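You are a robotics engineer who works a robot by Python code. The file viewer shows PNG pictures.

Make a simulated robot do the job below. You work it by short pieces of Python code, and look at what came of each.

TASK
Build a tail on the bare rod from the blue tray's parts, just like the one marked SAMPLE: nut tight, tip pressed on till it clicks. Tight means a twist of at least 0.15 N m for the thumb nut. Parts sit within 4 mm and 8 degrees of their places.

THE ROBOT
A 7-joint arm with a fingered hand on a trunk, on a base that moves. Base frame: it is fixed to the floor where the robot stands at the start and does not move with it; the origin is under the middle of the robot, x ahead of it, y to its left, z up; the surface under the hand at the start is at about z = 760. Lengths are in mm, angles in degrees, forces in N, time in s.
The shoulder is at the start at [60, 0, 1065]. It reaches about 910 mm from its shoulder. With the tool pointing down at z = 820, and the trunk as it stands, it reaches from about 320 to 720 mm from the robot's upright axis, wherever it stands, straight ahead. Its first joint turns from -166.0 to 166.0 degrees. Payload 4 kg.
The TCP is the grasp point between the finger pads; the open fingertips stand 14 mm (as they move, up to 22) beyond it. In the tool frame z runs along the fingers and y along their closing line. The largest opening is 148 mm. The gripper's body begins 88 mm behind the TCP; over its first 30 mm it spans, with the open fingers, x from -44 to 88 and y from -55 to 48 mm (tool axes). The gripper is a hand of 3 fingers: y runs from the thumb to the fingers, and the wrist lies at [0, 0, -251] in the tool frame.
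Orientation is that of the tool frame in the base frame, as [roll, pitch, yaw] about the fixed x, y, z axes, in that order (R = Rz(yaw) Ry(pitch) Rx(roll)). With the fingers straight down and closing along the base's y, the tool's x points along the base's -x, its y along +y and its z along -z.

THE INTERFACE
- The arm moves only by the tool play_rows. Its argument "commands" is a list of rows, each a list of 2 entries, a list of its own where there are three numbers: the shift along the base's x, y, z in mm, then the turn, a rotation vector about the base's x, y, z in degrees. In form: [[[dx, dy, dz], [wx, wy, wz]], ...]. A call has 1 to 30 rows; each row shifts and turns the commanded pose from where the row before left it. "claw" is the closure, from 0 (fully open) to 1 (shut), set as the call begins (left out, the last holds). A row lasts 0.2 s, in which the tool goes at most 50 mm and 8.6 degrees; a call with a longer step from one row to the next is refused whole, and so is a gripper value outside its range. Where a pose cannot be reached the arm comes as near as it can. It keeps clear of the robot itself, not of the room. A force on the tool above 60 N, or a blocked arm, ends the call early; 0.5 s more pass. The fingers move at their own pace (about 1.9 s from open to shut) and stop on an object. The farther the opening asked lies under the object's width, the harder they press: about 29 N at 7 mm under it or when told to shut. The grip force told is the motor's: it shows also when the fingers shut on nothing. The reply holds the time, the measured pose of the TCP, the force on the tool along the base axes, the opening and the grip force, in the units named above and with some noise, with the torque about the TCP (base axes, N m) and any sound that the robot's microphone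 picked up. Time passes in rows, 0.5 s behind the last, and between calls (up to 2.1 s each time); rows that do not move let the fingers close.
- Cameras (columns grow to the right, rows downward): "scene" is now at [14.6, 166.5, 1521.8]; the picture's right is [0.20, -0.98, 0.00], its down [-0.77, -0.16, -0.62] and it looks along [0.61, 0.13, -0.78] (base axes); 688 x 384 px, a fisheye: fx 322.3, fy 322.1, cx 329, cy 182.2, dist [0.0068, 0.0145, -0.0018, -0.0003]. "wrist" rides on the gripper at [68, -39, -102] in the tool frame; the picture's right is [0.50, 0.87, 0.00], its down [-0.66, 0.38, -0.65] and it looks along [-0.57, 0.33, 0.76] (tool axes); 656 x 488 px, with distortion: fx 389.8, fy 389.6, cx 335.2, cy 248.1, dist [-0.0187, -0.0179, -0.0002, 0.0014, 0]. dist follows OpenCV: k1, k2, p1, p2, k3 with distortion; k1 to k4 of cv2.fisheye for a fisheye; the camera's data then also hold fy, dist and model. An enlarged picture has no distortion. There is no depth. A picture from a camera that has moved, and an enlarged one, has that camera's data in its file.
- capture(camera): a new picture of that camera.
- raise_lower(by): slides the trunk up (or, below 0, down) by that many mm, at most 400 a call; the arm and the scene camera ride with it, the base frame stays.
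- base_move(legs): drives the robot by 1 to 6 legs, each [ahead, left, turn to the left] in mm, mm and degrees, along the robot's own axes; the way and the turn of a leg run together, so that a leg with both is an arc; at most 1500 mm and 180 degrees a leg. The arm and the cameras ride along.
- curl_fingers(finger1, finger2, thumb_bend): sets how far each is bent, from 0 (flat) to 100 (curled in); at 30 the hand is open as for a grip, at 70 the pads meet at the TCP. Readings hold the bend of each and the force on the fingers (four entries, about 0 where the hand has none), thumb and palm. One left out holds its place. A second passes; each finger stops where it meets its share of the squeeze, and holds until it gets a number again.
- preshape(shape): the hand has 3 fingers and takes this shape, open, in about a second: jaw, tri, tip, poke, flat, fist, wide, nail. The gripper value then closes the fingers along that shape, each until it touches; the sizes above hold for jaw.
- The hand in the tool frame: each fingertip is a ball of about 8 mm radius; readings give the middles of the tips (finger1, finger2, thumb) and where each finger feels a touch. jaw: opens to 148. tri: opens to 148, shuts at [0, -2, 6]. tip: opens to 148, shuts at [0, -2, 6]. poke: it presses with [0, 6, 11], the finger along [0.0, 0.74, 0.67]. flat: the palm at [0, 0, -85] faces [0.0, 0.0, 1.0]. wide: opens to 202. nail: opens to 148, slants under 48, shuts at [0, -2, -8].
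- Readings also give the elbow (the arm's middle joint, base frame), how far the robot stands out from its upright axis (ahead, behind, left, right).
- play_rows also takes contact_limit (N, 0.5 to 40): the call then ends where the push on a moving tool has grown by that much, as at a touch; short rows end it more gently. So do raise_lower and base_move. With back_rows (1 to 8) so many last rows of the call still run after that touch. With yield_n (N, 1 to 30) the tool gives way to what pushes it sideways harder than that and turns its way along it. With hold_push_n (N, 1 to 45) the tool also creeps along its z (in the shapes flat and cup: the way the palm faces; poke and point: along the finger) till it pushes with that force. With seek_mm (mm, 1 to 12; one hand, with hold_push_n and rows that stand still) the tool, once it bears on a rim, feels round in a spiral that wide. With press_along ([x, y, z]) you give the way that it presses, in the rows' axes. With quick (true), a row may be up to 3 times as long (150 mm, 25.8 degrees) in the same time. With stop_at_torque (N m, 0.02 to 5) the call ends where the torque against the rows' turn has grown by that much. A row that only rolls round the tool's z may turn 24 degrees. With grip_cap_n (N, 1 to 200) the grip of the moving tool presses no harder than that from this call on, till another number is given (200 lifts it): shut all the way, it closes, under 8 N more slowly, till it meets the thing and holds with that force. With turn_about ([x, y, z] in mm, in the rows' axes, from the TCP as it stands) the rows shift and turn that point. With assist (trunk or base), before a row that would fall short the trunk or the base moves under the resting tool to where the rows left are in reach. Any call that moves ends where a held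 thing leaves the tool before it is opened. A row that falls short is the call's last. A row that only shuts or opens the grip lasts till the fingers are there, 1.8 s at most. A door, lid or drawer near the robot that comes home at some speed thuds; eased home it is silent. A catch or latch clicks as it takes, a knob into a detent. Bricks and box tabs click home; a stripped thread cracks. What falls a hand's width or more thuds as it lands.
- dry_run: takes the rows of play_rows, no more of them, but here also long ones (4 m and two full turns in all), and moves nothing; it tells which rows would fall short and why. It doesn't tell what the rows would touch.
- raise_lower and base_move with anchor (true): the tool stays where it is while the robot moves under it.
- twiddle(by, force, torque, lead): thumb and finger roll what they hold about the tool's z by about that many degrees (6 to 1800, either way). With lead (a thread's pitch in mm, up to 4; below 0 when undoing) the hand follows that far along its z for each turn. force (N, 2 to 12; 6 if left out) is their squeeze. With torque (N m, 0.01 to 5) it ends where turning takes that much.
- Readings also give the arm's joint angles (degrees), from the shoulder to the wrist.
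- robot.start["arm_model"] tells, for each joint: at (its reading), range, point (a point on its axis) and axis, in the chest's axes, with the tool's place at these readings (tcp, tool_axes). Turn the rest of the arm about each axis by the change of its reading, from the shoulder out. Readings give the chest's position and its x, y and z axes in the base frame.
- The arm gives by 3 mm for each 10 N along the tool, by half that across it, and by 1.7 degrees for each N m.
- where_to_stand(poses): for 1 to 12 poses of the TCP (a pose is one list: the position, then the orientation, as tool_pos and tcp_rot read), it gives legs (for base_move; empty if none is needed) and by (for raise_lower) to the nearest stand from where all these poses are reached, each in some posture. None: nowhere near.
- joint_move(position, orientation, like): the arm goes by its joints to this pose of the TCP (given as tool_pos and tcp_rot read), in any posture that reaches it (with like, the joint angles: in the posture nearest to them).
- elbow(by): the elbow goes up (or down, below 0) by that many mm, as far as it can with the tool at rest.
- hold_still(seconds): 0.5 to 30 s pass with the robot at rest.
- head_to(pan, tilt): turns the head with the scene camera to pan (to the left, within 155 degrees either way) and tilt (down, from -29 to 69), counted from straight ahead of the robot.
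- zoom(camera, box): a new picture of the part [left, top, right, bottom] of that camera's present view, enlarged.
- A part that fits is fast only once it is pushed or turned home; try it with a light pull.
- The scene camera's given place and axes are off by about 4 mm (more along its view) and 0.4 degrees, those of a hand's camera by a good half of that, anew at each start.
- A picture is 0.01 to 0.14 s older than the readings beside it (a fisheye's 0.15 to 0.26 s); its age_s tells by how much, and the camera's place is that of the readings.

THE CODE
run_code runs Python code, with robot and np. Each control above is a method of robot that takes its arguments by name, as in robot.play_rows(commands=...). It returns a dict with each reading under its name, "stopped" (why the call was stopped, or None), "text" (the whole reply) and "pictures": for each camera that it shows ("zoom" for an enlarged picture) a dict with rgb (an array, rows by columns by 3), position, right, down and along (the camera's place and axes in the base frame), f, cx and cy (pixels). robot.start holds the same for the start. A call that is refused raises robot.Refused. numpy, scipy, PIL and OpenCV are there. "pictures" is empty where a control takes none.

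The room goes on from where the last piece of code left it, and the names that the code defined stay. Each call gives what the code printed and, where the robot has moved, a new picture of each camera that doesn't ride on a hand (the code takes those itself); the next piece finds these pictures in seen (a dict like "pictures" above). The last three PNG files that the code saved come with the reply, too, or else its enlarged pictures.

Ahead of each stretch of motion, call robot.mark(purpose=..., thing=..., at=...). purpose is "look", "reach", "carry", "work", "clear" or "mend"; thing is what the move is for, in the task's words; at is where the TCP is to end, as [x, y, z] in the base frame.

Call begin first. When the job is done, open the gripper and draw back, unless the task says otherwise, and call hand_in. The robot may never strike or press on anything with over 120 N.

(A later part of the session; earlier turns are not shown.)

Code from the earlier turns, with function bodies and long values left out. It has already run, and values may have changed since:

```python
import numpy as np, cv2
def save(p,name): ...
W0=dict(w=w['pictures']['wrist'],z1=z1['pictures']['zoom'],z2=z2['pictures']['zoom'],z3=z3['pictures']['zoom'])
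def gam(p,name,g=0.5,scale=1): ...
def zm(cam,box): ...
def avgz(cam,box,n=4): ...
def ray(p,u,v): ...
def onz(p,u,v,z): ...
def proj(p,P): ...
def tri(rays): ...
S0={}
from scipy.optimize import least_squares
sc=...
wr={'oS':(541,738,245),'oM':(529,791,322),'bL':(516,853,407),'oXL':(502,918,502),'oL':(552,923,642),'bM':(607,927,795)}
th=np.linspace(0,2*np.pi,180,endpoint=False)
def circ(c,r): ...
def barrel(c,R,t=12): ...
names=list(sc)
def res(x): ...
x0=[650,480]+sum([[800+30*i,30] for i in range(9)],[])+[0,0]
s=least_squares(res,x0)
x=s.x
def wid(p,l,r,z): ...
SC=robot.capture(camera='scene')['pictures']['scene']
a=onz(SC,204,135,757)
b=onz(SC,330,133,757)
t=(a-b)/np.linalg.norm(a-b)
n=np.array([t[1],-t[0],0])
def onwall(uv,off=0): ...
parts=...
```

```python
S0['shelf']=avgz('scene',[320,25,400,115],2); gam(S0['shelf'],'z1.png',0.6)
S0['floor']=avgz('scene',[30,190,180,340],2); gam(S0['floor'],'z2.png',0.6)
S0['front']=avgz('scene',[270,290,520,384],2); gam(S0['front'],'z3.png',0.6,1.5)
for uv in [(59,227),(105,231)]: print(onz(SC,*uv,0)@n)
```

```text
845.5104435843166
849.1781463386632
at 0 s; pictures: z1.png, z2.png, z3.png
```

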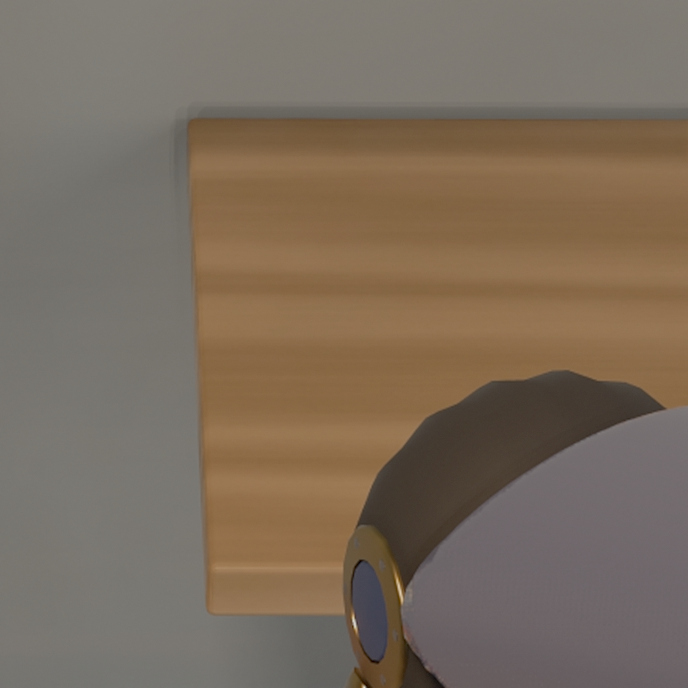

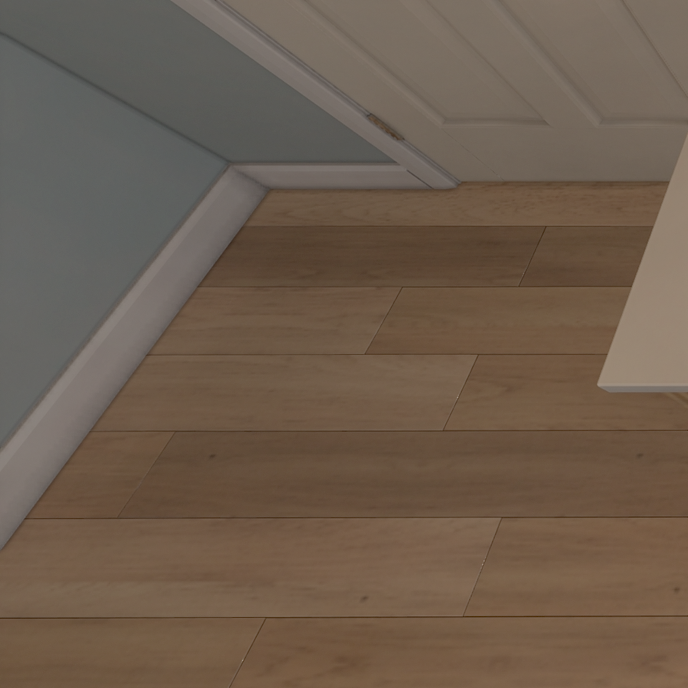

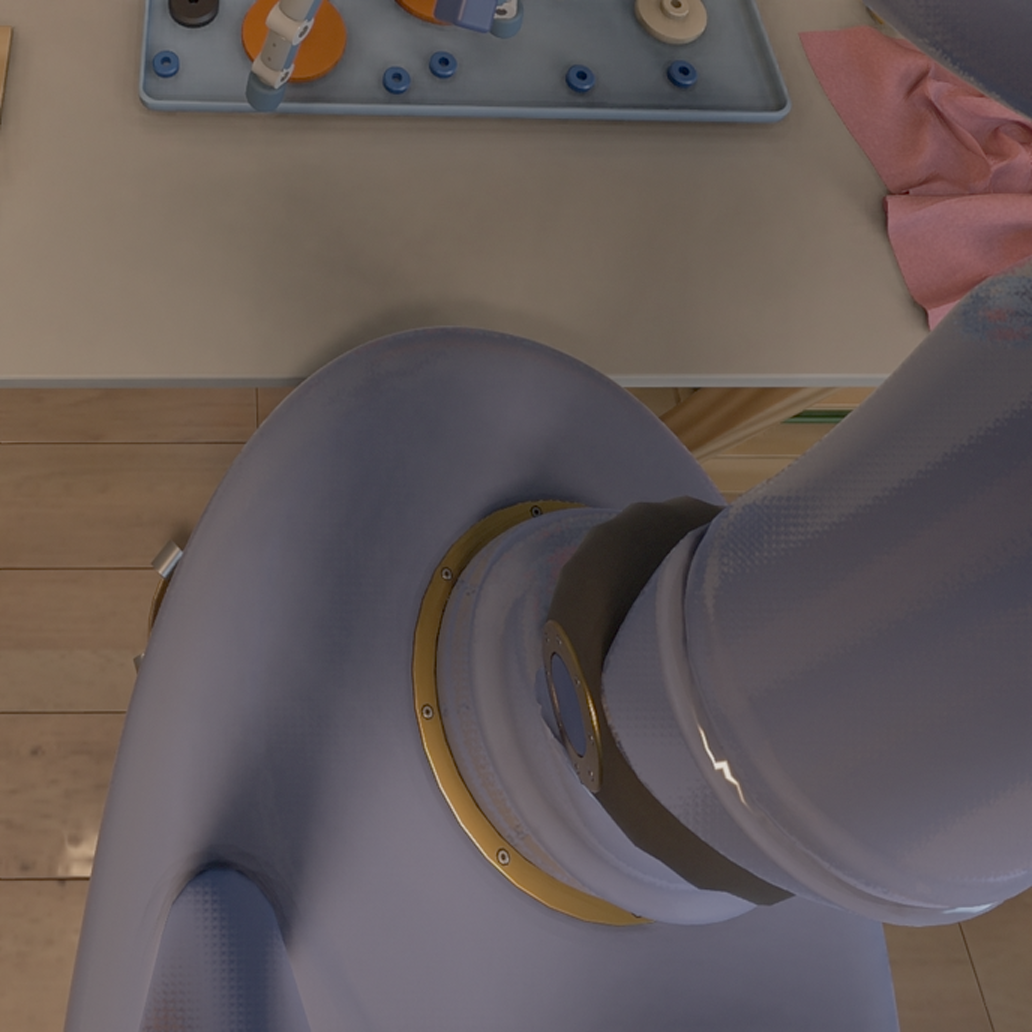

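```python
F=S0['front']
ring=[(535,502),(480,525),(432,580),(413,660),(420,735),(455,820),(510,882),(570,915),(620,925)]
for z in (880,900,920,940,960,980):
    Q=np.array([onz(F,u/1.5,v/1.5,z) for u,v in ring])
    s=least_squares(lambda x:np.hypot(Q[:,0]-x[0],Q[:,1]-x[1])-x[2],[60,0,70]); print(z,s.x.round(1))
out=[(70,1025),(95,850),(135,690),(185,545),(250,435),(330,362),(450,327),(560,350),(650,408),(725,500),(885,930),(897,1025)]
for z in (760,820,880,920):
    print(z,[tuple(onz(F,u/1.5,v/1.5,z)[:2].round().astype(int).tolist()) for u,v in out])
print('table front',onz(F,100/1.5,378/1.5,757)@n,onz(F,800/1.5,376/1.5,757)@n)
sh=S0['shelf']
for W in (860,870,880):
    o,d=ray(sh,189,120); P=o+d*((W-o@n)/(d@n)); Q=onz(sh,207,568,P[2])
    o,d=ray(sh,209,612); R=o+d*((Q@n-o@n)/(d@n))
    print(W,P.round(),Q.round(),round(Q@n),R.round(), P@t, Q@t)
print(onz(S0['floor'],600,181,0)@n,onz(S0['floor'],350,188,0)@n)
print(robot.dry_run(commands=[[[751-356,212-154,775-1019],[0,0,0]]]))
```

```text
880 [61.  -5.5 82.1]
900 [59.6 -0.2 79.5]
920 [58.1  5.2 77. ]
940 [56.7 10.6 74.4]
960 [55.3 15.9 71.8]
980 [53.8 21.3 69.3]
760 [(-119, 216), (-53, 222), (18, 218), (95, 205), (166, 177), (222, 131), (263, 51), (263, -26), (237, -86), (190, -131), (1, -194), (-34, -194)]
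820 [(-109, 212), (-48, 217), (18, 214), (89, 202), (154, 176), (206, 134), (243, 60), (243, -11), (219, -66), (176, -107), (2, -166), (-31, -165)]
880 [(-98, 208), (-43, 213), (18, 210), (83, 199), (142, 175), (189, 136), (224, 69), (224, 4), (202, -46), (163, -84), (3, -137), (-27, -137)]
920 [(-91, 206), (-39, 210), (18, 207), (78, 197), (134, 175), (179, 138), (211, 75), (211, 14), (190, -33), (153, -68), (4, -119), (-24, -118)]
table front 233.23980574013535 236.8051096682932
860 [ 816.  305. 1126.] [ 541.  248. 1126.] 580 [ 541.  247. 1109.] 137.46431560995316 136.34812562527284
870 [ 826.  307. 1121.] [ 548.  249. 1121.] 586 [ 548.  248. 1104.] 137.18304620215181 136.0531229364711
880 [ 836.  308. 1116.] [ 554.  250. 1116.] 593 [ 554.  249. 1099.] 136.9017767943504 135.75812024766935
872.0121107142064 850.4928252139031
{'stopped': None, 'text': 'would fall short: row 1 (row 1: the arm is stretched; short by 69.0 mm and 0.0 degrees; no clear posture reaches the last pose from here; it does with the base 200.0 mm ahead and 0.0 to the left; it does with the tool turned by [0.0, -30.0, 0.0] degrees about the base axes; with assist the robot looks for a place from which the rows are in reach)\nfingertips at the last pose, as now bent (base frame): [[679.0, 254.0, 768.0], [821.0, 254.0, 768.0], [750.0, 131.0, 769.0]]', 'would fall short': 'row 1 (row 1: the arm is stretched; short by 69.0 mm and 0.0 degrees; no clear posture reaches the last pose from here; it does with the base 200.0 mm ahead and 0.0 to the left; it does with the tool turned by [0.0, -30.0, 0.0] degrees about the base axes; with assist the robot looks for a place from which the rows are in reach)', 'fingertips at the last pose, as now bent (base frame)': [[679.0, 254.0, 768.0], [821.0, 254.0, 768.0], [750.0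, 131.0, 769.0]], 'pictures': {}}
at 0 s; pictures: scene
```

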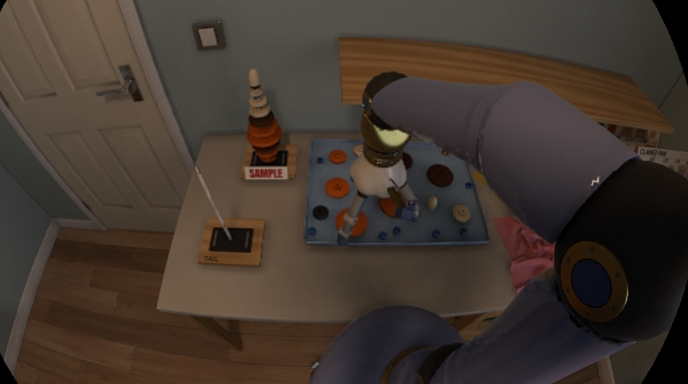

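```python
from scipy.spatial.transform import Rotation as Rot
p0=np.array([355.8,154.4,1018.9])
for z in (1000,950,900,850,800,750,700,650,600,550):
    rows=[[(np.array([480,0,z])-p0).tolist(),[0,0,0]],[[-100,0,0],[0,90,0]]]+[[[-15,0,0],[0,0,0]]]*24
    r=robot.dry_run(commands=rows); print(z,r['text'][:330].replace('\n',' | '),r['fingertips at the last pose, as now bent (base frame)'],'\n')
```

```text
1000 would fall short: row 2, 3, 4, 5, 6, 7, 8, 9, 10, 11, 19, 20, 21, 22, 23, 24, 25, 26 (row 2: joint 6 at its end (1 is at the shoulder); short by 37.0 mm and 35.0 degrees; the last pose is in reach with the trunk moved by -250.0 mm; with assist the robot looks for a place from which the rows are in reach) | fingertips at the last p [[13.0, 41.0, 1071.0], [13.0, 41.0, 929.0], [13.0, -82.0, 1000.0]] 

950 would fall short: row 2, 3, 4, 5, 6, 7, 8, 15, 16, 17, 18, 19, 20, 21, 22, 23, 24, 25, 26 (row 2: joint 6 at its end (1 is at the shoulder); short by 29.0 mm and 27.0 degrees; the last pose is in reach with the trunk moved by -300.0 mm; with assist the robot looks for a place from which the rows are in reach) | fingertips at the l [[13.0, 41.0, 1021.0], [13.0, 41.0, 879.0], [13.0, -82.0, 950.0]] 

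900 would fall short: row 2, 3, 4, 5, 6, 7, 15, 16, 17, 18, 19, 20, 21, 22, 23, 24, 25, 26 (row 2: joint 6 at its end (1 is at the shoulder); short by 23.0 mm and 21.0 degrees; the last pose is in reach with the trunk moved by -350.0 mm; with assist the robot looks for a place from which the rows are in reach) | fingertips at the last [[13.0, 41.0, 971.0], [13.0, 41.0, 829.0], [13.0, -82.0, 900.0]] 

850 would fall short: row 2, 3, 4, 5, 6, 15, 16, 17, 18, 19, 20, 21, 22, 23, 24, 25, 26 (row 2: joint 6 at its end (1 is at the shoulder); short by 20.0 mm and 18.0 degrees; the last pose is in reach with the trunk moved by -400.0 mm; with assist the robot looks for a place from which the rows are in reach) | fingertips at the last po [[13.0, 41.0, 921.0], [13.0, 41.0, 779.0], [13.0, -82.0, 850.0]] 

800 would fall short: row 2, 3, 4, 5, 6, 15, 16, 17, 18, 19, 20, 21, 22, 23, 24, 25, 26 (row 2: joint 6 at its end (1 is at the shoulder); short by 17.0 mm and 16.0 degrees; the last pose is in reach with the trunk moved by -450.0 mm; with assist the robot looks for a place from which the rows are in reach) | fingertips at the last po [[13.0, 41.0, 871.0], [13.0, 41.0, 729.0], [13.0, -82.0, 800.0]] 

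750 would fall short: row 2, 3, 4, 5, 6, 15, 16, 17, 18, 19, 20, 21, 22, 23, 24, 25, 26 (row 2: joint 6 at its end (1 is at the shoulder); short by 18.0 mm and 16.0 degrees; the last pose is in reach with the trunk moved by 50.0 mm; with assist the robot looks for a place from which the rows are in reach) | fingertips at the last pose [[13.0, 41.0, 821.0], [13.0, 41.0, 679.0], [13.0, -82.0, 750.0]] 

700 would fall short: row 2, 3, 4, 5, 6 (row 2: joint 6 at its end (1 is at the shoulder); short by 17.0 mm and 17.0 degrees; another posture of the arm reaches the last pose; with assist the robot looks for a place from which the rows are in reach) | fingertips at the last pose, as now bent (base frame): [[13.0, 41.0, 771.0], [13.0,  [[13.0, 41.0, 771.0], [13.0, 41.0, 629.0], [13.0, -82.0, 700.0]] 

650 would fall short: row 2, 3, 4, 5, 6, 7 (row 2: joint 6 at its end (1 is at the shoulder); short by 23.0 mm and 21.0 degrees; another posture of the arm reaches the last pose; with assist the robot looks for a place from which the rows are in reach) | fingertips at the last pose, as now bent (base frame): [[13.0, 41.0, 721.0], [13. [[13.0, 41.0, 721.0], [13.0, 41.0, 579.0], [13.0, -82.0, 650.0]] 

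600 would fall short: row 2, 3, 4, 5, 6, 7, 8, 9 (row 2: joint 6 at its end (1 is at the shoulder); short by 32.0 mm and 30.0 degrees; another posture of the arm reaches the last pose; with assist the robot looks for a place from which the rows are in reach) | fingertips at the last pose, as now bent (base frame): [[13.0, 41.0, 671.0] [[13.0, 41.0, 671.0], [13.0, 41.0, 529.0], [13.0, -82.0, 600.0]] 

550 would fall short: row 2, 3, 4, 5, 6, 7, 8, 9, 10, 11, 12, 13, 14, 15, 16, 17, 18, 24, 25, 26 (row 2: the arm is stretched; short by 41.0 mm and 38.0 degrees; the last pose is in reach with the trunk moved by -50.0 mm; with assist the robot looks for a place from which the rows are in reach) | fingertips at the last pose, as now be [[13.0, 41.0, 621.0], [13.0, 41.0, 479.0], [13.0, -82.0, 550.0]]
at 0 s; pictures: scene
```

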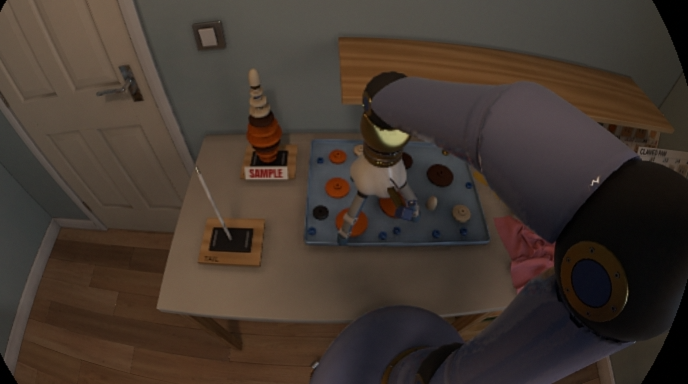

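```python
import re
def probe(z,y,roll=0,x0=330,step=15,nn=26):
    rows=[[(np.array([x0+100,y,z])-p0).tolist(),[0,0,0]],[[-100,0,0],[0,90,0]],[[0,0,0],[roll,0,0]]]+[[[-step,0,0],[0,0,0]]]*nn
    r=robot.dry_run(commands=rows); s=r['would fall short']
    m=re.match(r'row ([\d, ]+)',s or '')
    L=[int(k) for k in m.group(1).replace(',',' ').split()] if m else []
    last=nn+3
    if last not in L: return None
    k=last
    while k-1 in L: k-=1
    return x0-(k-3)*step
for y in (0,120,-100):
    print(y,[(z,probe(z,y,step=18)) for z in (780,760,740,730,720,710,700,680,650)])
print('roll',[(z,probe(z,0,roll=90)) for z in (800,780,760,740,730,720,710,700,680)])
print('roll',[(z,probe(z,0,roll=-90)) for z in (800,780,760,740,730,720,710,700,680)])
# tool down, coming in
for z in (900,860,820,780,700,600):
    rows=[[(np.array([400,0,z])-p0).tolist(),[0,0,0]]]+[[[-10,0,0],[0,0,0]]]*28
    print(z,robot.dry_run(commands=rows)['text'][:220])
```

```text
0 [(780, 186), (760, 186), (740, 186), (730, 60), (720, -102), (710, -102), (700, -102), (680, -102), (650, -102)]
120 [(780, 186), (760, 186), (740, 186), (730, 60), (720, -102), (710, -102), (700, -102), (680, -102), (650, -102)]
-100 [(780, 186), (760, 186), (740, 186), (730, -102), (720, -102), (710, -102), (700, -102), (680, -102), (650, -102)]
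roll [(800, 195), (780, 195), (760, None), (740, None), (730, None), (720, None), (710, None), (700, None), (680, None)]
roll [(800, 195), (780, 195), (760, 195), (740, 195), (730, 180), (720, None), (710, None), (700, None), (680, None)]
900 would fall short: row 11, 12, 13, 14, 15, 16, 17, 18, 19, 20, 21, 22, 23, 24, 25, 26, 27, 28, 29 (row 11: joint 4 at its end (1 is at the shoulder); short by 5.0 mm and 0.0 degrees; the last pose is in reach with the tru
860 would fall short: row 10, 11, 12, 13, 14, 15, 16, 17, 18, 19, 20, 21, 22, 23, 24, 25, 26, 27, 28, 29 (row 10: joint 4 at its end (1 is at the shoulder); short by 5.0 mm and 0.0 degrees; the last pose is in reach with the
820 would fall short: row 10, 11, 12, 13, 14, 15, 16, 17, 18, 19, 20, 21, 22, 23, 24, 25, 26, 27, 28, 29 (row 10: joint 4 at its end (1 is at the shoulder); short by 9.0 mm and 0.0 degrees; the last pose is in reach with the
780 would fall short: row 10, 11, 12, 13, 14, 15, 16, 17, 18, 19, 20, 21, 22, 23, 24, 25, 26, 27, 28, 29 (row 10: joint 4 at its end (1 is at the shoulder); short by 7.0 mm and 0.0 degrees; the last pose is in reach with the
700 would fall short: row 13, 14, 15, 16, 17, 18, 19, 20, 21, 22, 23, 24, 25, 26, 27, 28, 29 (row 13: joint 4 at its end (1 is at the shoulder); short by 12.0 mm and 0.0 degrees; the last pose is in reach with the trunk move
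600 would fall short: row 20, 21, 22, 23, 24, 25, 26, 27, 28, 29 (row 20: the arm would meet the robot's body; short by 12.0 mm and 0.0 degrees; no clear posture reaches the last pose from here; it does with the base 0.0 mm
at 0 s; pictures: scene
```

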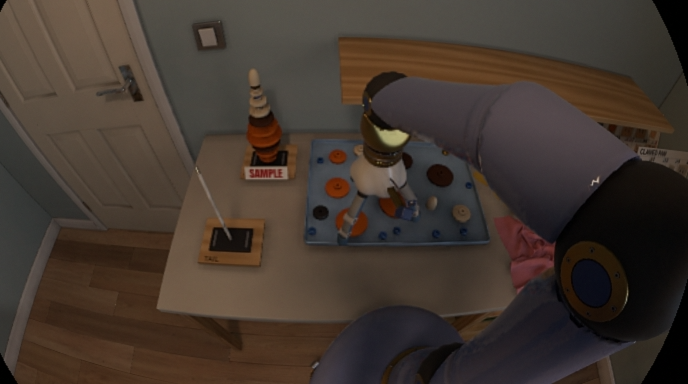

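```python
AM=robot.start['arm_model']
q0=np.array(AM['at']); AX=np.array(AM['axis'],float); AX/=np.linalg.norm(AX,axis=1)[:,None]; PT=np.array(AM['point'],float); RNG=np.array(AM['range'])
T0=np.array(AM['tcp'],float); R0=np.array(AM['tool_axes'],float).T
def fk(q,chest=np.array([0,0,1065.]),Rc=np.eye(3)):
    R=np.eye(3); p=np.zeros(3); pts=[]; axs=[]
    for i in range(7):
        pts.append(R@PT[i]+p); axs.append(R@AX[i])
        Ri=Rot.from_rotvec(AX[i]*np.radians(q[i]-q0[i])).as_matrix()
        p=R@(PT[i]-Ri@PT[i])+p; R=R@Ri
    pts=np.array(pts)@Rc.T+chest
    return Rc@(R@T0+p)+chest, Rc@R@R0, pts, np.array(axs)@Rc.T
def Rdown(yaw): return Rot.from_euler('xyz',[180,0,yaw],degrees=True).as_matrix()
def ik(P,R,ez,qs,chest,Rc=np.eye(3)):
    def f(q):
        p,r,pts,_=fk(q,chest,Rc)
        return np.r_[p-P,300*Rot.from_matrix(r@R.T).as_rotvec(),0.05*(pts[3,2]-ez),1e-4*(q-qs)]
    s=least_squares(f,np.clip(qs,RNG[:,0]+.1,RNG[:,1]-.1),bounds=(RNG[:,0],RNG[:,1])); return s.x,np.abs(s.fun[:6]).max()
n=np.array([0.9798,0.2,0]); t=np.array([-0.2,0.9798,0])
for uv in [(240,348)]: P=onz(SC,*uv,0); print('left foot',P@n,P@t)
for z in (0,200,400,600): 
    P=onz(F,690/1.5,440/1.5,z); Q=onz(F,820/1.5,415/1.5,z); print(z,'right leg',round(P@n),round(P@t),'crate',round(Q@n),round(Q@t))
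qs=np.array([30,85,90,80,90,85,0.])
for sgn in [(40,85,-90,80,-90,85,0),(40,85,90,80,90,85,0),(40,85,90,80,-90,85,0),(40,85,-90,80,90,85,0)]:
    p,r,pts,_=fk(np.array(sgn,float)); print(sgn,p.round(),r[:,2].round(2),pts[3].round())
```

```text
left foot 265.5192613143145 574.2243932203971
0 right leg 343 -466 crate 374 -650
200 right leg 304 -383 crate 331 -543
400 right leg 265 -301 crate 288 -437
600 right leg 226 -219 crate 245 -330
(40, 85, -90, 80, -90, 85, 0) [ 135. -547. 1352.] [-0.11 -0.02  0.99] [ 293. -244. 1095.]
(40, 85, 90, 80, 90, 85, 0) [ 611.   20. 1352.] [0.   0.11 0.99] [ 340. -188. 1095.]
(40, 85, 90, 80, -90, 85, 0) [645.  -8. 854.] [ 0.13  0.   -0.99] [ 340. -188. 1095.]
(40, 85, -90, 80, 90, 85, 0) [ 169. -575.  854.] [ 0.02 -0.13 -0.99] [ 293. -244. 1095.]
at 0 s; pictures: none, as the robot has not moved
```

```python
CH=np.array([120,-15,1065.])
qside=np.array([40,85,90,80,-90,85,0.])
for k,v in parts.items():
    q,e=ik(np.array([v[0],v[1],770.]),Rdown(180),1040,qside,CH); pts=fk(q,CH)[2]
    print(k,q.round(),round(e,2),'elbow n,t,z',round(pts[3]@n),round(pts[3]@t),round(pts[3,2]))
for z in (995,1090,1130):
  for ez in (1150,1250,1300,1350):
    q,e=ik(np.array([345,501,z]),Rdown(180),ez,qside,CH); pts=fk(q,CH)[2]
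    print('rod',z,q.round(),round(e,2),'elbow n,t,z',round(pts[3]@n),round(pts[3]@t),round(pts[3,2]))
```

```text
bL [ 48.  94.  87.  89. -94.  87. -49.] 0.0 elbow n,t,z 376 -321 1040
cL [ 73.  94.  85. 118. -96.  87. -44.] 0.0 elbow n,t,z 243 -381 1040
nut [ 28.  94.  90.  46. -93.  87. -72.] 0.0 elbow n,t,z 455 -237 1040
tip [ 59.  94.  85. 119. -96.  87. -30.] 0.0 elbow n,t,z 318 -356 1040
sp_e [ 72.  93.  82. 137. -98.  87. -24.] 0.0 elbow n,t,z 250 -380 1040
sp_f [ 82.  94.  84. 130. -97.  87. -41.] 0.0 elbow n,t,z 191 -388 1040
sp_g [ 59.  94.  87.  90. -94.  87. -59.] 0.0 elbow n,t,z 319 -356 1040
sp_d [ 50.  93.  82. 137. -98.  87.  -3.] 0.0 elbow n,t,z 364 -329 1040
sp_c [ 43.  93.  82. 139. -98.  87.   6.] 0.0 elbow n,t,z 398 -303 1040
bM [ 28.  94.  88.  76. -93.  87. -42.] 0.0 elbow n,t,z 455 -237 1040
cM [  6.  94.  89.  56. -93.  87. -39.] 0.0 elbow n,t,z 504 -117 1040
oS [  0.  94.  89.  60. -93.  87. -30.] 0.0 elbow n,t,z 509 -85 1040
oM [ 14.  94.  87.  97. -94.  87.  -6.] 0.0 elbow n,t,z 493 -161 1040
black [ 10.  94.  86. 110. -95.  87.  11.] 0.0 elbow n,t,z 499 -138 1040
sp_a [  6.  94.  85. 118. -96.  87.  22.] 0.0 elbow n,t,z 504 -118 1040
sp_b [ -6.  94.  89.  58. -93.  87. -26.] 0.0 elbow n,t,z 511 -46 1040
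oL [ 26.  94.  84. 126. -96.  87.  11.] 0.0 elbow n,t,z 462 -226 1040
oXL [ 45.  94.  85. 119. -96.  87. -16.] 0.0 elbow n,t,z 389 -310 1040
cS [ 22.  94.  87.  82. -94.  87. -29.] 0.0 elbow n,t,z 475 -204 1040
sp_h [ 37.  94.  86.  98. -94.  87. -29.] 0.0 elbow n,t,z 422 -279 1040
rod 995 [-35.  77. 103.  74. -81. 106.  22.] 0.0 elbow n,t,z 458 112 1150
rod 995 [-36.  55.  72.  74. -51.  85.  13.] 0.0 elbow n,t,z 415 97 1250
rod 995 [-48.  41.  42.  74. -27.  75.  -0.] 0.0 elbow n,t,z 355 112 1300
rod 995 [-72.  35.  -0.  74.   0.  71. -18.] 0.05 elbow n,t,z 283 145 1319
rod 1090 [-41.  69. 107.  60. -79. 115.  16.] 0.11 elbow n,t,z 427 130 1197
rod 1090 [-39.  56.  86.  60. -58. 103.  11.] 0.0 elbow n,t,z 406 111 1250
rod 1090 [-46.  42.  55.  60. -33.  92.   1.] 0.0 elbow n,t,z 357 109 1300
rod 1090 [-72.  34.  -0.  60.   0.  86. -18.] 0.05 elbow n,t,z 279 138 1325
rod 1130 [-43.  61. 100.  51. -72. 115.  11.] 0.19 elbow n,t,z 402 134 1233
rod 1130 [-43.  57.  91.  51. -64. 111.   9.] 0.0 elbow n,t,z 394 127 1250
rod 1130 [-49.  42.  54.  51. -33.  99.  -2.] 0.0 elbow n,t,z 348 120 1300
rod 1130 [-72.  35.  -0.  51.   0.  94. -18.] 0.07 elbow n,t,z 282 143 1321
at 0 s; pictures: none, as the robot has not moved
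```

```python
def eul(R): return Rot.from_matrix(R).as_euler('xyz',degrees=True).tolist()
def Rof(r): return Rot.from_euler('xyz',r['tcp_rot'],degrees=True).as_matrix()
CH0=np.array([0,0,1065.])
Plook=np.array([385,225,1005.]); Rlook=Rot.from_euler('y',-24,degrees=True).as_matrix()@Rdown(148)
qA,e=ik(Plook,Rlook,1290,np.array([10,50,60,110,-50,80,0.]),CH0); print(qA.round(),e)
Ppre=np.array([491-112,288+30,880.])
qB,e=ik(Ppre,Rdown(162),1120,qside,CH0); print(qB.round(),e)
def showpath(qa,qb,ch,N=8):
    for s_ in np.linspace(0,1,N+1):
        p,r,pts,_=fk(qa+(qb-qa)*s_,ch)
        print(' tcp n,t,z',round(p@n),round(p@t),round(p[2]),'tilt',round(np.degrees(np.arccos(-r[2,2])),1),'wrist',round(pts[5]@n),round(pts[5]@t),round(pts[5,2]),'elbow',round(pts[3]@n),round(pts[3]@t),round(pts[3,2]))
showpath(q0,qA,CH0); print(); showpath(qA,qB,CH0)
```

```text
[ 30.  50. 104. 127. -74.  80.  44.] 1.6273038231794103e-07
[  7.  81.  93. 106. -80.  91.  27.] 9.513007626082981e-08
 tcp n,t,z 379 81 1019 tilt 0.0 wrist 379 81 1269 elbow 93 -2 1402
 tcp n,t,z 360 74 984 tilt 10.6 wrist 386 112 1231 elbow 128 2 1396
 tcp n,t,z 347 68 959 tilt 18.5 wrist 386 138 1197 elbow 162 -2 1388
 tcp n,t,z 341 68 942 tilt 23.3 wrist 380 159 1173 elbow 193 -13 1376
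 tcp n,t,z 343 74 932 tilt 24.7 wrist 369 175 1160 elbow 220 -31 1363
 tcp n,t,z 353 87 931 tilt 23.2 wrist 358 186 1161 elbow 242 -55 1347
 tcp n,t,z 371 106 940 tilt 20.0 wrist 346 189 1175 elbow 258 -84 1330
 tcp n,t,z 394 127 963 tilt 18.9 wrist 334 182 1200 elbow 267 -117 1311
 tcp n,t,z 422 143 1005 tilt 24.0 wrist 322 164 1234 elbow 270 -152 1290

 tcp n,t,z 422 143 1005 tilt 24.0 wrist 322 164 1234 elbow 270 -152 1290
 tcp n,t,z 429 155 998 tilt 21.4 wrist 338 168 1231 elbow 288 -151 1272
 tcp n,t,z 435 167 989 tilt 18.7 wrist 355 173 1226 elbow 306 -148 1252
 tcp n,t,z 440 178 977 tilt 15.9 wrist 371 180 1218 elbow 323 -142 1232
 tcp n,t,z 443 190 962 tilt 13.0 wrist 386 188 1206 elbow 339 -134 1211
 tcp n,t,z 444 202 945 tilt 9.9 wrist 401 197 1192 elbow 353 -124 1189
 tcp n,t,z 443 213 925 tilt 6.8 wrist 414 209 1174 elbow 366 -113 1166
 tcp n,t,z 441 225 904 tilt 3.4 wrist 426 222 1154 elbow 376 -100 1143
 tcp n,t,z 435 236 880 tilt 0.0 wrist 435 236 1131 elbow 385 -86 1120
at 0 s; pictures: none, as the robot has not moved
```

```python
for ez in (1360,1330):
    qA,e=ik(Plook,Rlook,ez,np.array([10,50,60,110,-50,80,0.]),CH0); print(qA.round(),e)
    showpath(q0,qA,CH0,4); print(); showpath(qA,qB,CH0,4)
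```

```text
[ 36.  30.  98. 127. -61.  61.  36.] 1.9417604569700238e-07
 tcp n,t,z 379 81 1019 tilt 0.0 wrist 379 81 1269 elbow 93 -2 1402
 tcp n,t,z 369 72 977 tilt 11.8 wrist 381 122 1223 elbow 134 -2 1395
 tcp n,t,z 374 79 956 tilt 16.6 wrist 370 151 1196 elbow 169 -22 1385
 tcp n,t,z 393 106 961 tilt 17.2 wrist 350 166 1200 elbow 191 -59 1373
 tcp n,t,z 422 143 1005 tilt 24.0 wrist 322 164 1234 elbow 195 -108 1360

 tcp n,t,z 422 143 1005 tilt 24.0 wrist 322 164 1234 elbow 195 -108 1360
 tcp n,t,z 436 168 1000 tilt 19.8 wrist 351 170 1236 elbow 253 -130 1316
 tcp n,t,z 446 191 977 tilt 14.6 wrist 384 181 1220 elbow 309 -133 1259
 tcp n,t,z 448 213 937 tilt 8.1 wrist 414 203 1185 elbow 354 -117 1193
 tcp n,t,z 435 236 880 tilt 0.0 wrist 435 236 1131 elbow 385 -86 1120
[ 33.  39. 101. 127. -68.  70.  40.] 1.7175365317153574e-07
 tcp n,t,z 379 81 1019 tilt 0.0 wrist 379 81 1269 elbow 93 -2 1402
 tcp n,t,z 359 70 968 tilt 14.9 wrist 384 129 1210 elbow 148 -2 1392
 tcp n,t,z 359 76 943 tilt 20.2 wrist 371 162 1179 elbow 194 -27 1375
 tcp n,t,z 382 105 949 tilt 18.2 wrist 349 176 1188 elbow 224 -73 1355
 tcp n,t,z 422 143 1005 tilt 24.0 wrist 322 164 1234 elbow 231 -133 1330

 tcp n,t,z 422 143 1005 tilt 24.0 wrist 322 164 1234 elbow 231 -133 1330
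 tcp n,t,z 436 167 995 tilt 19.4 wrist 353 171 1231 elbow 280 -141 1287
 tcp n,t,z 446 190 970 tilt 14.0 wrist 385 184 1213 elbow 324 -135 1237
 tcp n,t,z 447 213 931 tilt 7.5 wrist 414 206 1180 elbow 360 -115 1180
 tcp n,t,z 435 236 880 tilt 0.0 wrist 435 236 1131 elbow 385 -86 1120
at 0 s; pictures: none, as the robot has not moved
```

```python
from scipy.interpolate import splprep, splev
from scipy.spatial.transform import Slerp
ST=dict(P=np.array([355.0,154.7,1018.7]),R=Rdown(180),r=robot.start)
LOG=[]
def brief(r,tag=''):
    ST['r']=r; LOG.append((tag,{k:v for k,v in r.items() if k not in('pictures','text')},ST['P'].copy()))
    e=np.array(r['elbow'])
    print(tag,'t',r['t'],'pos',r['tool_pos'],'cmd',ST['P'].round(1).tolist(),'rot',r['tcp_rot'],'F',r['ft_force'],'gap',r['finger_gap'],'grip',r['gripper_force'],'elb n,t,z',round(e@n),round(e@t),round(e[2]),'chest z',r['chest position'][2],'STOP:' if r['stopped'] else '',r['stopped'] or '', ('SOUND '+str([v for k,v in r.items() if 'sound' in k or 'heard' in k])) if any('sound' in k or 'heard' in k for k in r) else '')
def rounded(W,rad):
    W=[np.array(w,float) for w in W]; out=[W[0]]
    for i in range(1,len(W)-1):
        a,b,c=W[i-1],W[i],W[i+1]; ra=rad[i-1] if hasattr(rad,'__len__') else rad
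        la=np.linalg.norm(a-b); lc=np.linalg.norm(c-b)
        p=b+(a-b)/la*min(ra,la*(1 if i==1 else .5)); q=b+(c-b)/lc*min(ra,lc*(1 if i==len(W)-2 else .5))
        for s_ in np.linspace(0,1,12): out.append((1-s_)**2*p+2*s_*(1-s_)*b+s_**2*q)
    out.append(W[-1]); return np.array(out)
def mkrows(W,R=None,vmax=45,acc=14,rad=40,wmax=8.0,rot_span=(0,1)):
    C=rounded([ST['P']]+list(W),rad); s_=np.r_[0,np.cumsum(np.linalg.norm(np.diff(C,axis=0),axis=1))]; L=s_[-1]
    rv=np.zeros(3) if R is None else Rot.from_matrix(R@ST['R'].T).as_rotvec(degrees=True); A=np.linalg.norm(rv)
    for N in range(1,200):
        k=np.arange(N); prof=np.minimum(np.minimum(k+.7,N-k-.3)*acc,vmax)
        if prof.sum()<L: continue
        u=np.r_[0,np.cumsum(prof)]/prof.sum()
        w=np.clip((u-rot_span[0])/(rot_span[1]-rot_span[0]),0,1)
        if A*np.diff(w).max()<=wmax: break
    Pts=np.stack([np.interp(u*L,s_,C[:,j]) for j in range(3)],1) if L>1e-9 else np.repeat(C[:1],N+1,0)
    return [[(Pts[i+1]-Pts[i]).tolist(),(rv*(w[i+1]-w[i])).tolist()] for i in range(N)]
def play(rows,tag='',**kw):
    r=robot.play_rows(commands=rows,**kw)
    if r['stopped'] or any(k in kw for k in('yield_n','hold_push_n')):
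        ST['P']=np.array(r['tool_pos'],float)
        if any(np.any(x[1]) for x in rows) or 'yield_n' in kw: ST['R']=Rof(r)
    else:
        for d,w in rows:
            ST['P']=ST['P']+np.array(d); ST['R']=Rot.from_rotvec(w,degrees=True).as_matrix()@ST['R']
    brief(r,tag); return r
def go(W,R=None,tag='',mk={},**kw): return play(mkrows(W,R,**mk),tag,**kw)
def cap(cam='wrist'): return robot.capture(camera=cam)['pictures'][cam]
robot.mark(purpose='look',thing='the shelf over the blue tray',at=Plook.tolist())
r=go([Plook],Rlook,'look'); print(r['text'])
WL=cap(); gam(WL,'z1.png',0.7,1.5)
```

```text
look t 2.1 pos [383.6, 226.5, 1003.2] cmd [385.0, 225.0, 1005.0] rot [166.7, 20.2, 145.3] F [0.5, 0.3, 0.1] gap 147.9 grip 0.1 elb n,t,z 90 10 1405 chest z 1064.2   
t: 2.1
tool_pos: [383.6, 226.5, 1003.2]
tcp_rot: [166.7, 20.2, 145.3]
ft_force: [0.5, 0.3, 0.1]
wrist_torque: [-0.03, -0.01, -0.02]
finger_gap: 147.9
gripper_force: 0.1
shape: jaw
bend: [30.0, 30.0, 30.0]
finger forces: [0.0, 0.1, 0.0, 0.0, 0.0, 0.0]
fingertips: [[71.8, 41.0, 6.0], [-70.9, 41.3, 5.9], [-0.3, -82.3, 5.4]]
joint angles: [-25.2, 0.3, 20.3, 127.2, -27.9, 38.5, 7.5]
elbow: [86.1, 27.3, 1405.3]
joints allow a turn about the tool's z of: [160.0, -180.0]
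trunk travel left (down, up): [-500.0, 90.0]
robot x, y, heading: [2.5, 0.4, -0.2]
stands out: [473.0, 285.0, 339.0, 261.0]
chest position: [-1.0, 0.5, 1064.2]
chest axes: [[1.0, 0.0, 0.0001], [0.0, 1.0, -0.0001], [-0.0001, 0.0001, 1.0]]
head pan, tilt: [11.7, 51.7]
at 2 s; pictures: scene, z1.png
```

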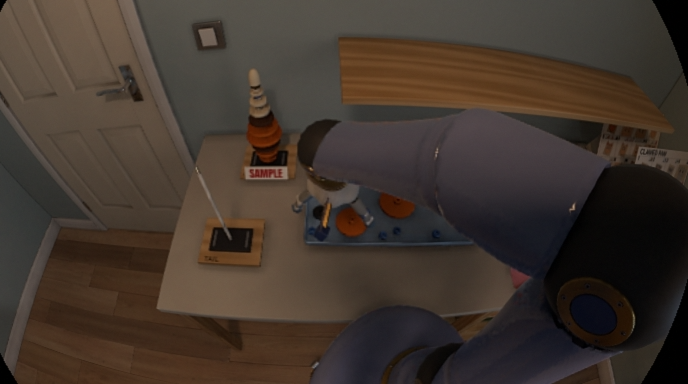

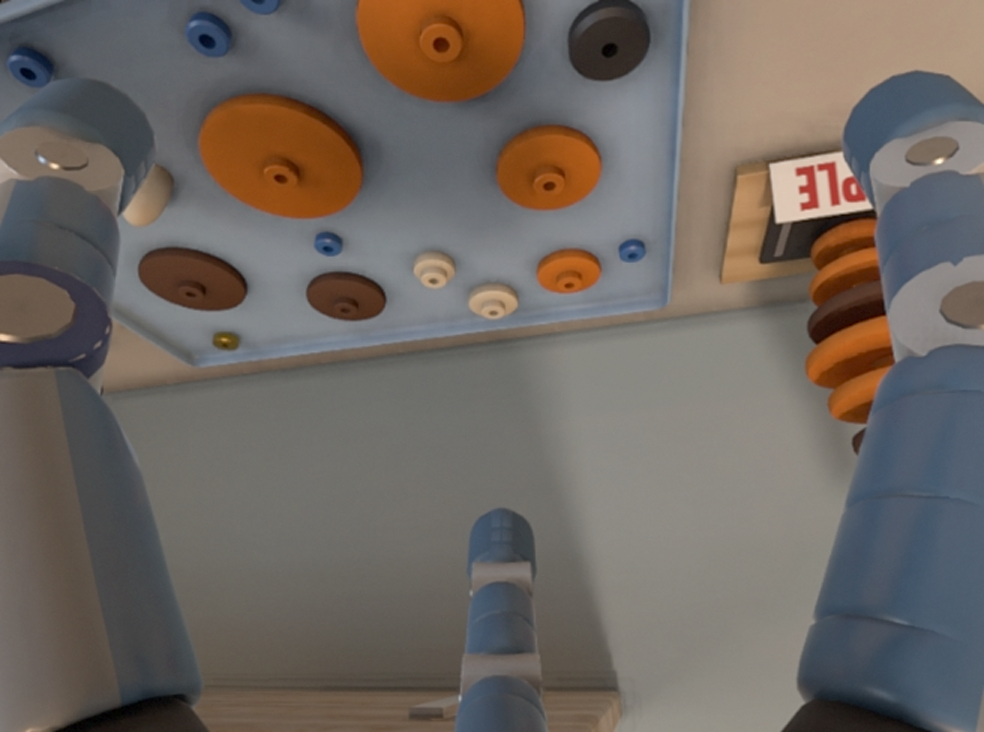

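```python
r=robot.capture(camera='wrist'); print(r['text']); WL=r['pictures']['wrist']; print({k:v for k,v in WL.items() if k!='rgb'})
L1={}
L1['sh']=avgz('wrist',[240,390,440,488],3); gam(L1['sh'],'z1.png',0.6,2)
L1['far']=avgz('wrist',[70,90,290,255],3); gam(L1['far'],'z2.png',0.6,2)
L1['near']=avgz('wrist',[230,0,470,220],3); gam(L1['near'],'z3.png',0.6,2)
```

```text
taken
{'position': array([ 272.3,  228.6, 1064.1]), 'right': array([0.034 , 0.9993, 0.0155]), 'down': array([ 0.425 , -0.0285,  0.9048]), 'along': array([ 0.9045, -0.0242, -0.4257]), 'f': 389.8, 'cx': 335.2, 'cy': 248.1, 'fy': 389.6, 'dist': array([-0.0187, -0.0179, -0.0002,  0.0014,  0.    ]), 'model': 'radial', 'age_s': 0.026}
at 2 s; pictures: z1.png, z2.png, z3.png
```

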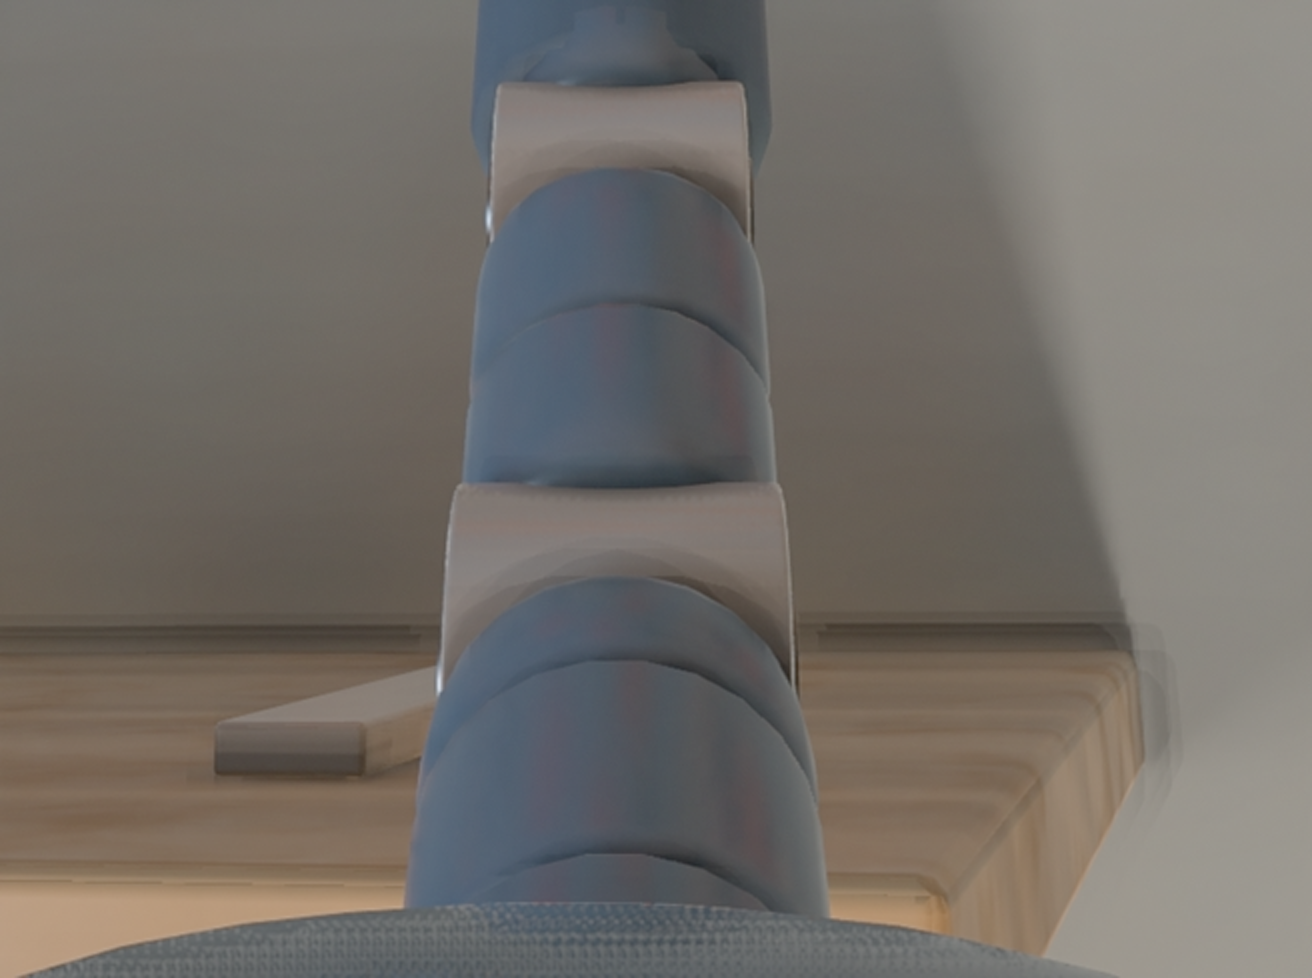

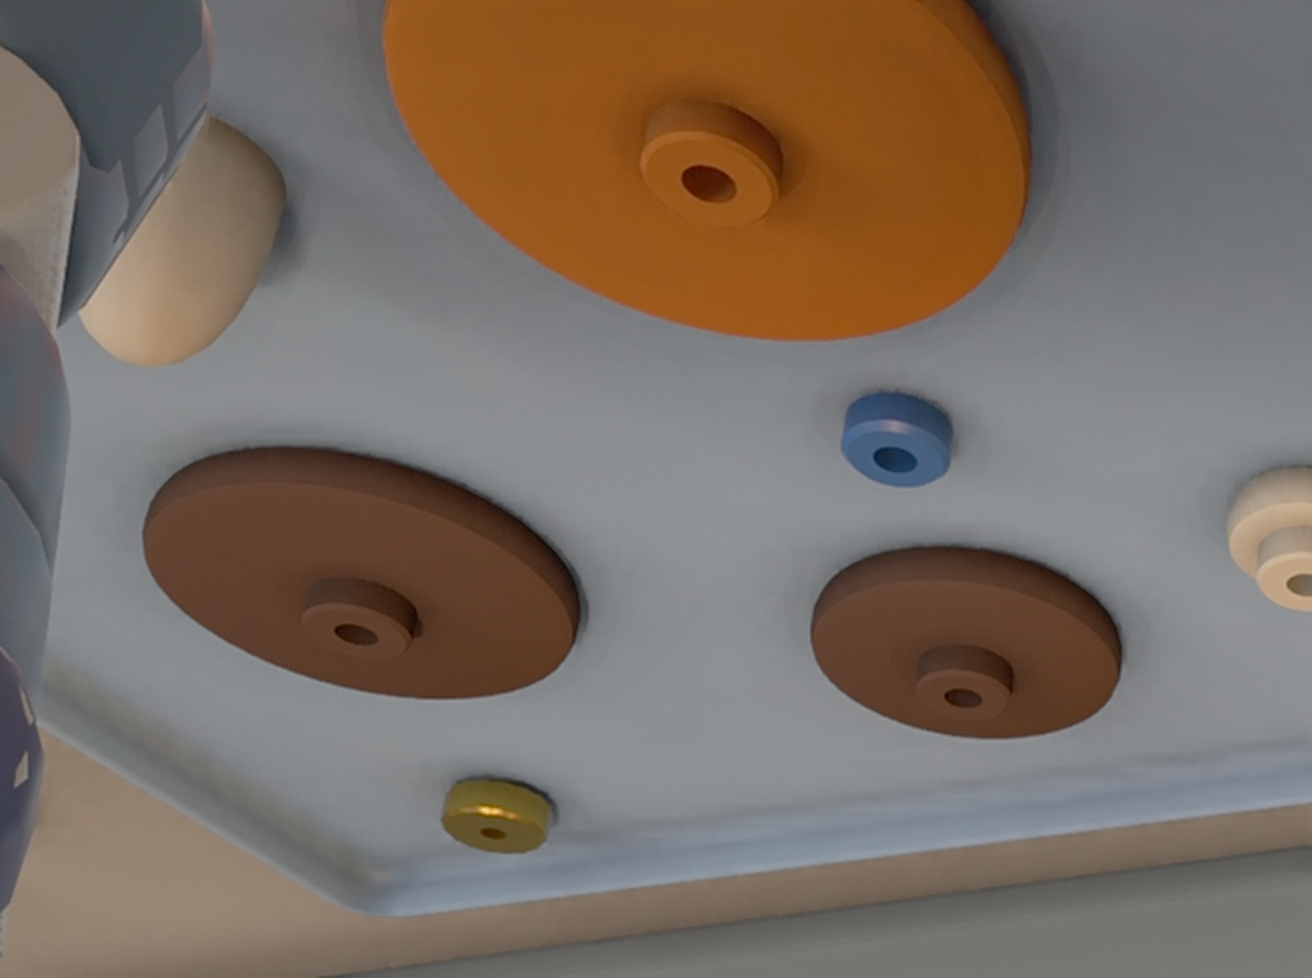

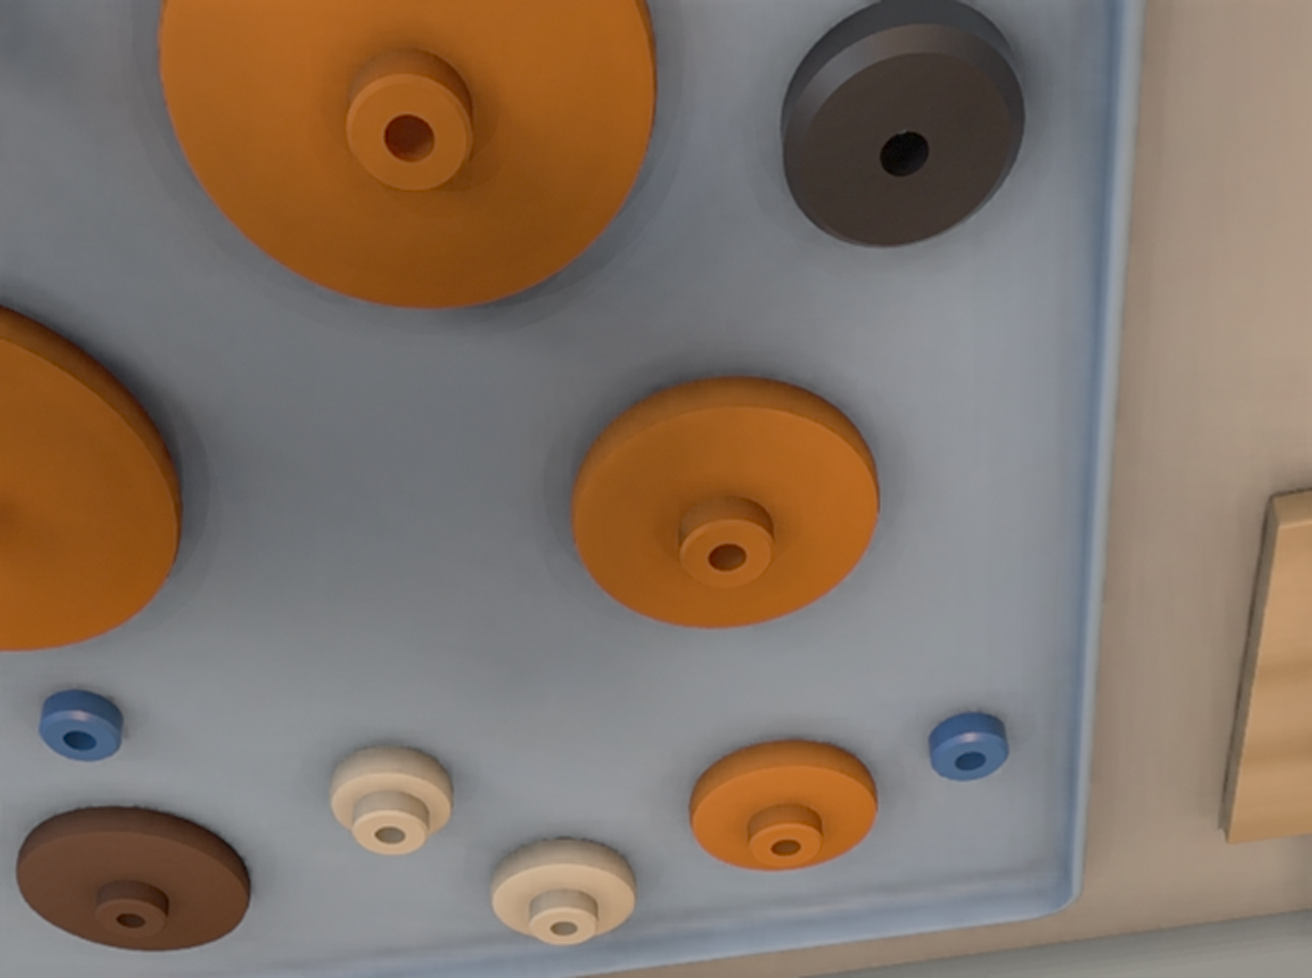

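```python
def r2(p,u,v,s=2): return ray(p,(u+.5)/s-.5,(v+.5)/s-.5)
def ntz(P): return np.array([P@n,P@t,P[2]]).round(1)
P,e=tri([r2(L1['sh'],946,897),ray(S0['shelf'],209,612)]); print('front bottom corner',ntz(P),e)
P2,e=tri([r2(L1['sh'],1142,762),ray(S0['shelf'],189,120)]); print('back top corner',ntz(P2),e)
o,d=r2(L1['sh'],1130,652); print('back bottom',ntz(o+d*((P2@n-o@n)/(d@n))))
for uv in [(217,773),(364,775)]:
    o,d=r2(L1['sh'],*uv); Q=o+d*((P[2]-o[2])/d[2]); print('bracket top',ntz(Q))
    o,d=r2(L1['sh'],uv[0],722); print('bracket bottom',ntz(o+d*((Q@n-o@n)/(d@n))))
obs={'black':[ray(S0['tl'],208,474),ray(W0['z2'],381,196),r2(L1['near'],904,153)],
'oM':[ray(S0['tl'],312,313),ray(W0['z2'],238.5,304.5),r2(L1['near'],727,556)],
'oS':[ray(S0['tl'],314,121.5),ray(W0['z2'],178.5,439.5),r2(L1['near'],786,847)],
'sp_b':[ray(S0['tl'],206,156),ray(W0['z2'],269.5,429.5),r2(L1['near'],969,760)],
'cM':[ray(S0['tl'],457,83),ray(W0['z2'],51,442),r2(L1['near'],563,928)],
'cS':[ray(W0['z3'],367,386),r2(L1['near'],390,835)],
'oL':[ray(W0['z3'],549,179),r2(L1['near'],409,137)],
'oXL':[ray(W0['z3'],293,208),r2(L1['far'],708,184)],
'sp_h':[ray(W0['z3'],268,300),r2(L1['far'],894,459)],
'bM':[ray(S0['tr'],131,160),ray(W0['z3'],227,377),r2(L1['far'],962,698)],
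'bL':[ray(S0['tr'],359,243),r2(L1['far'],356,633)],
'nut':[ray(S0['tr'],387,120),r2(L1['far'],493,833)]}
for k,v in obs.items():
    P,e=tri(v); print(k,P.round(1),np.round(e,1))
```

```text
front bottom corner [ 588.7  133.3 1102.2] [0.1132716726562181, 0.11327167265632697]
back top corner [ 873.2  134.8 1119.3] [0.30896078988062564, 0.3089607898805139]
back bottom [ 873.2  134.  1101. ]
bracket top [ 678.2   25.2 1102.2]
bracket bottom [ 678.2   24.9 1096.4]
bracket top [ 677.7   45.9 1102.2]
bracket bottom [ 677.7   45.7 1096.2]
black [488.  286.1 769.2] [2.6 1.3 1.9]
oM [583.6 256.3 776.4] [2.  0.8 1.8]
oS [707.2 278.7 776.8] [1.6 0.6 1.8]
sp_b [682.9 331.  764.8] [1.4 0.9 1.8]
cM [748.  209.4 778.3] [2.4 0.6 1.9]
cS [687.1 159.9 781.4] [0. 0.]
oL [471.  193.9 781.7] [0. 0.]
oXL [561.6  75.2 781.4] [0.2 0.2]
sp_h [651.2  78.1 770.9] [0.2 0.2]
bM [731.   72.  780.4] [2.6 1.9 0.9]
bL [689.4 -51.6 785.6] [1.2 1.2]
nut [794.  -71.1 780. ] [1.3 1.3]
at 2 s; pictures: none, as the robot has not moved
```

```python
qn=np.array(ST['r']['joint angles'])
showpath(qn,qB,CH0,8)
```

```text
tcp n,t,z 422 145 1005 tilt 24.0 wrist 322 165 1234 elbow 91 9 1402
 tcp n,t,z 409 151 959 tilt 19.6 wrist 338 196 1195 elbow 146 21 1391
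 tcp n,t,z 396 160 921 tilt 18.4 wrist 348 223 1159 elbow 200 24 1371
 tcp n,t,z 386 173 893 tilt 18.1 wrist 354 244 1131 elbow 250 20 1343
 tcp n,t,z 379 190 874 tilt 17.1 wrist 359 261 1114 elbow 294 8 1308
 tcp n,t,z 380 209 864 tilt 14.5 wrist 368 271 1107 elbow 331 -11 1267
 tcp n,t,z 388 226 864 tilt 10.5 wrist 382 272 1110 elbow 359 -33 1221
 tcp n,t,z 407 237 870 tilt 5.4 wrist 405 261 1120 elbow 377 -59 1172
 tcp n,t,z 435 236 880 tilt 0.0 wrist 435 236 1131 elbow 385 -86 1120
at 2 s; pictures: none, as the robot has not moved
```

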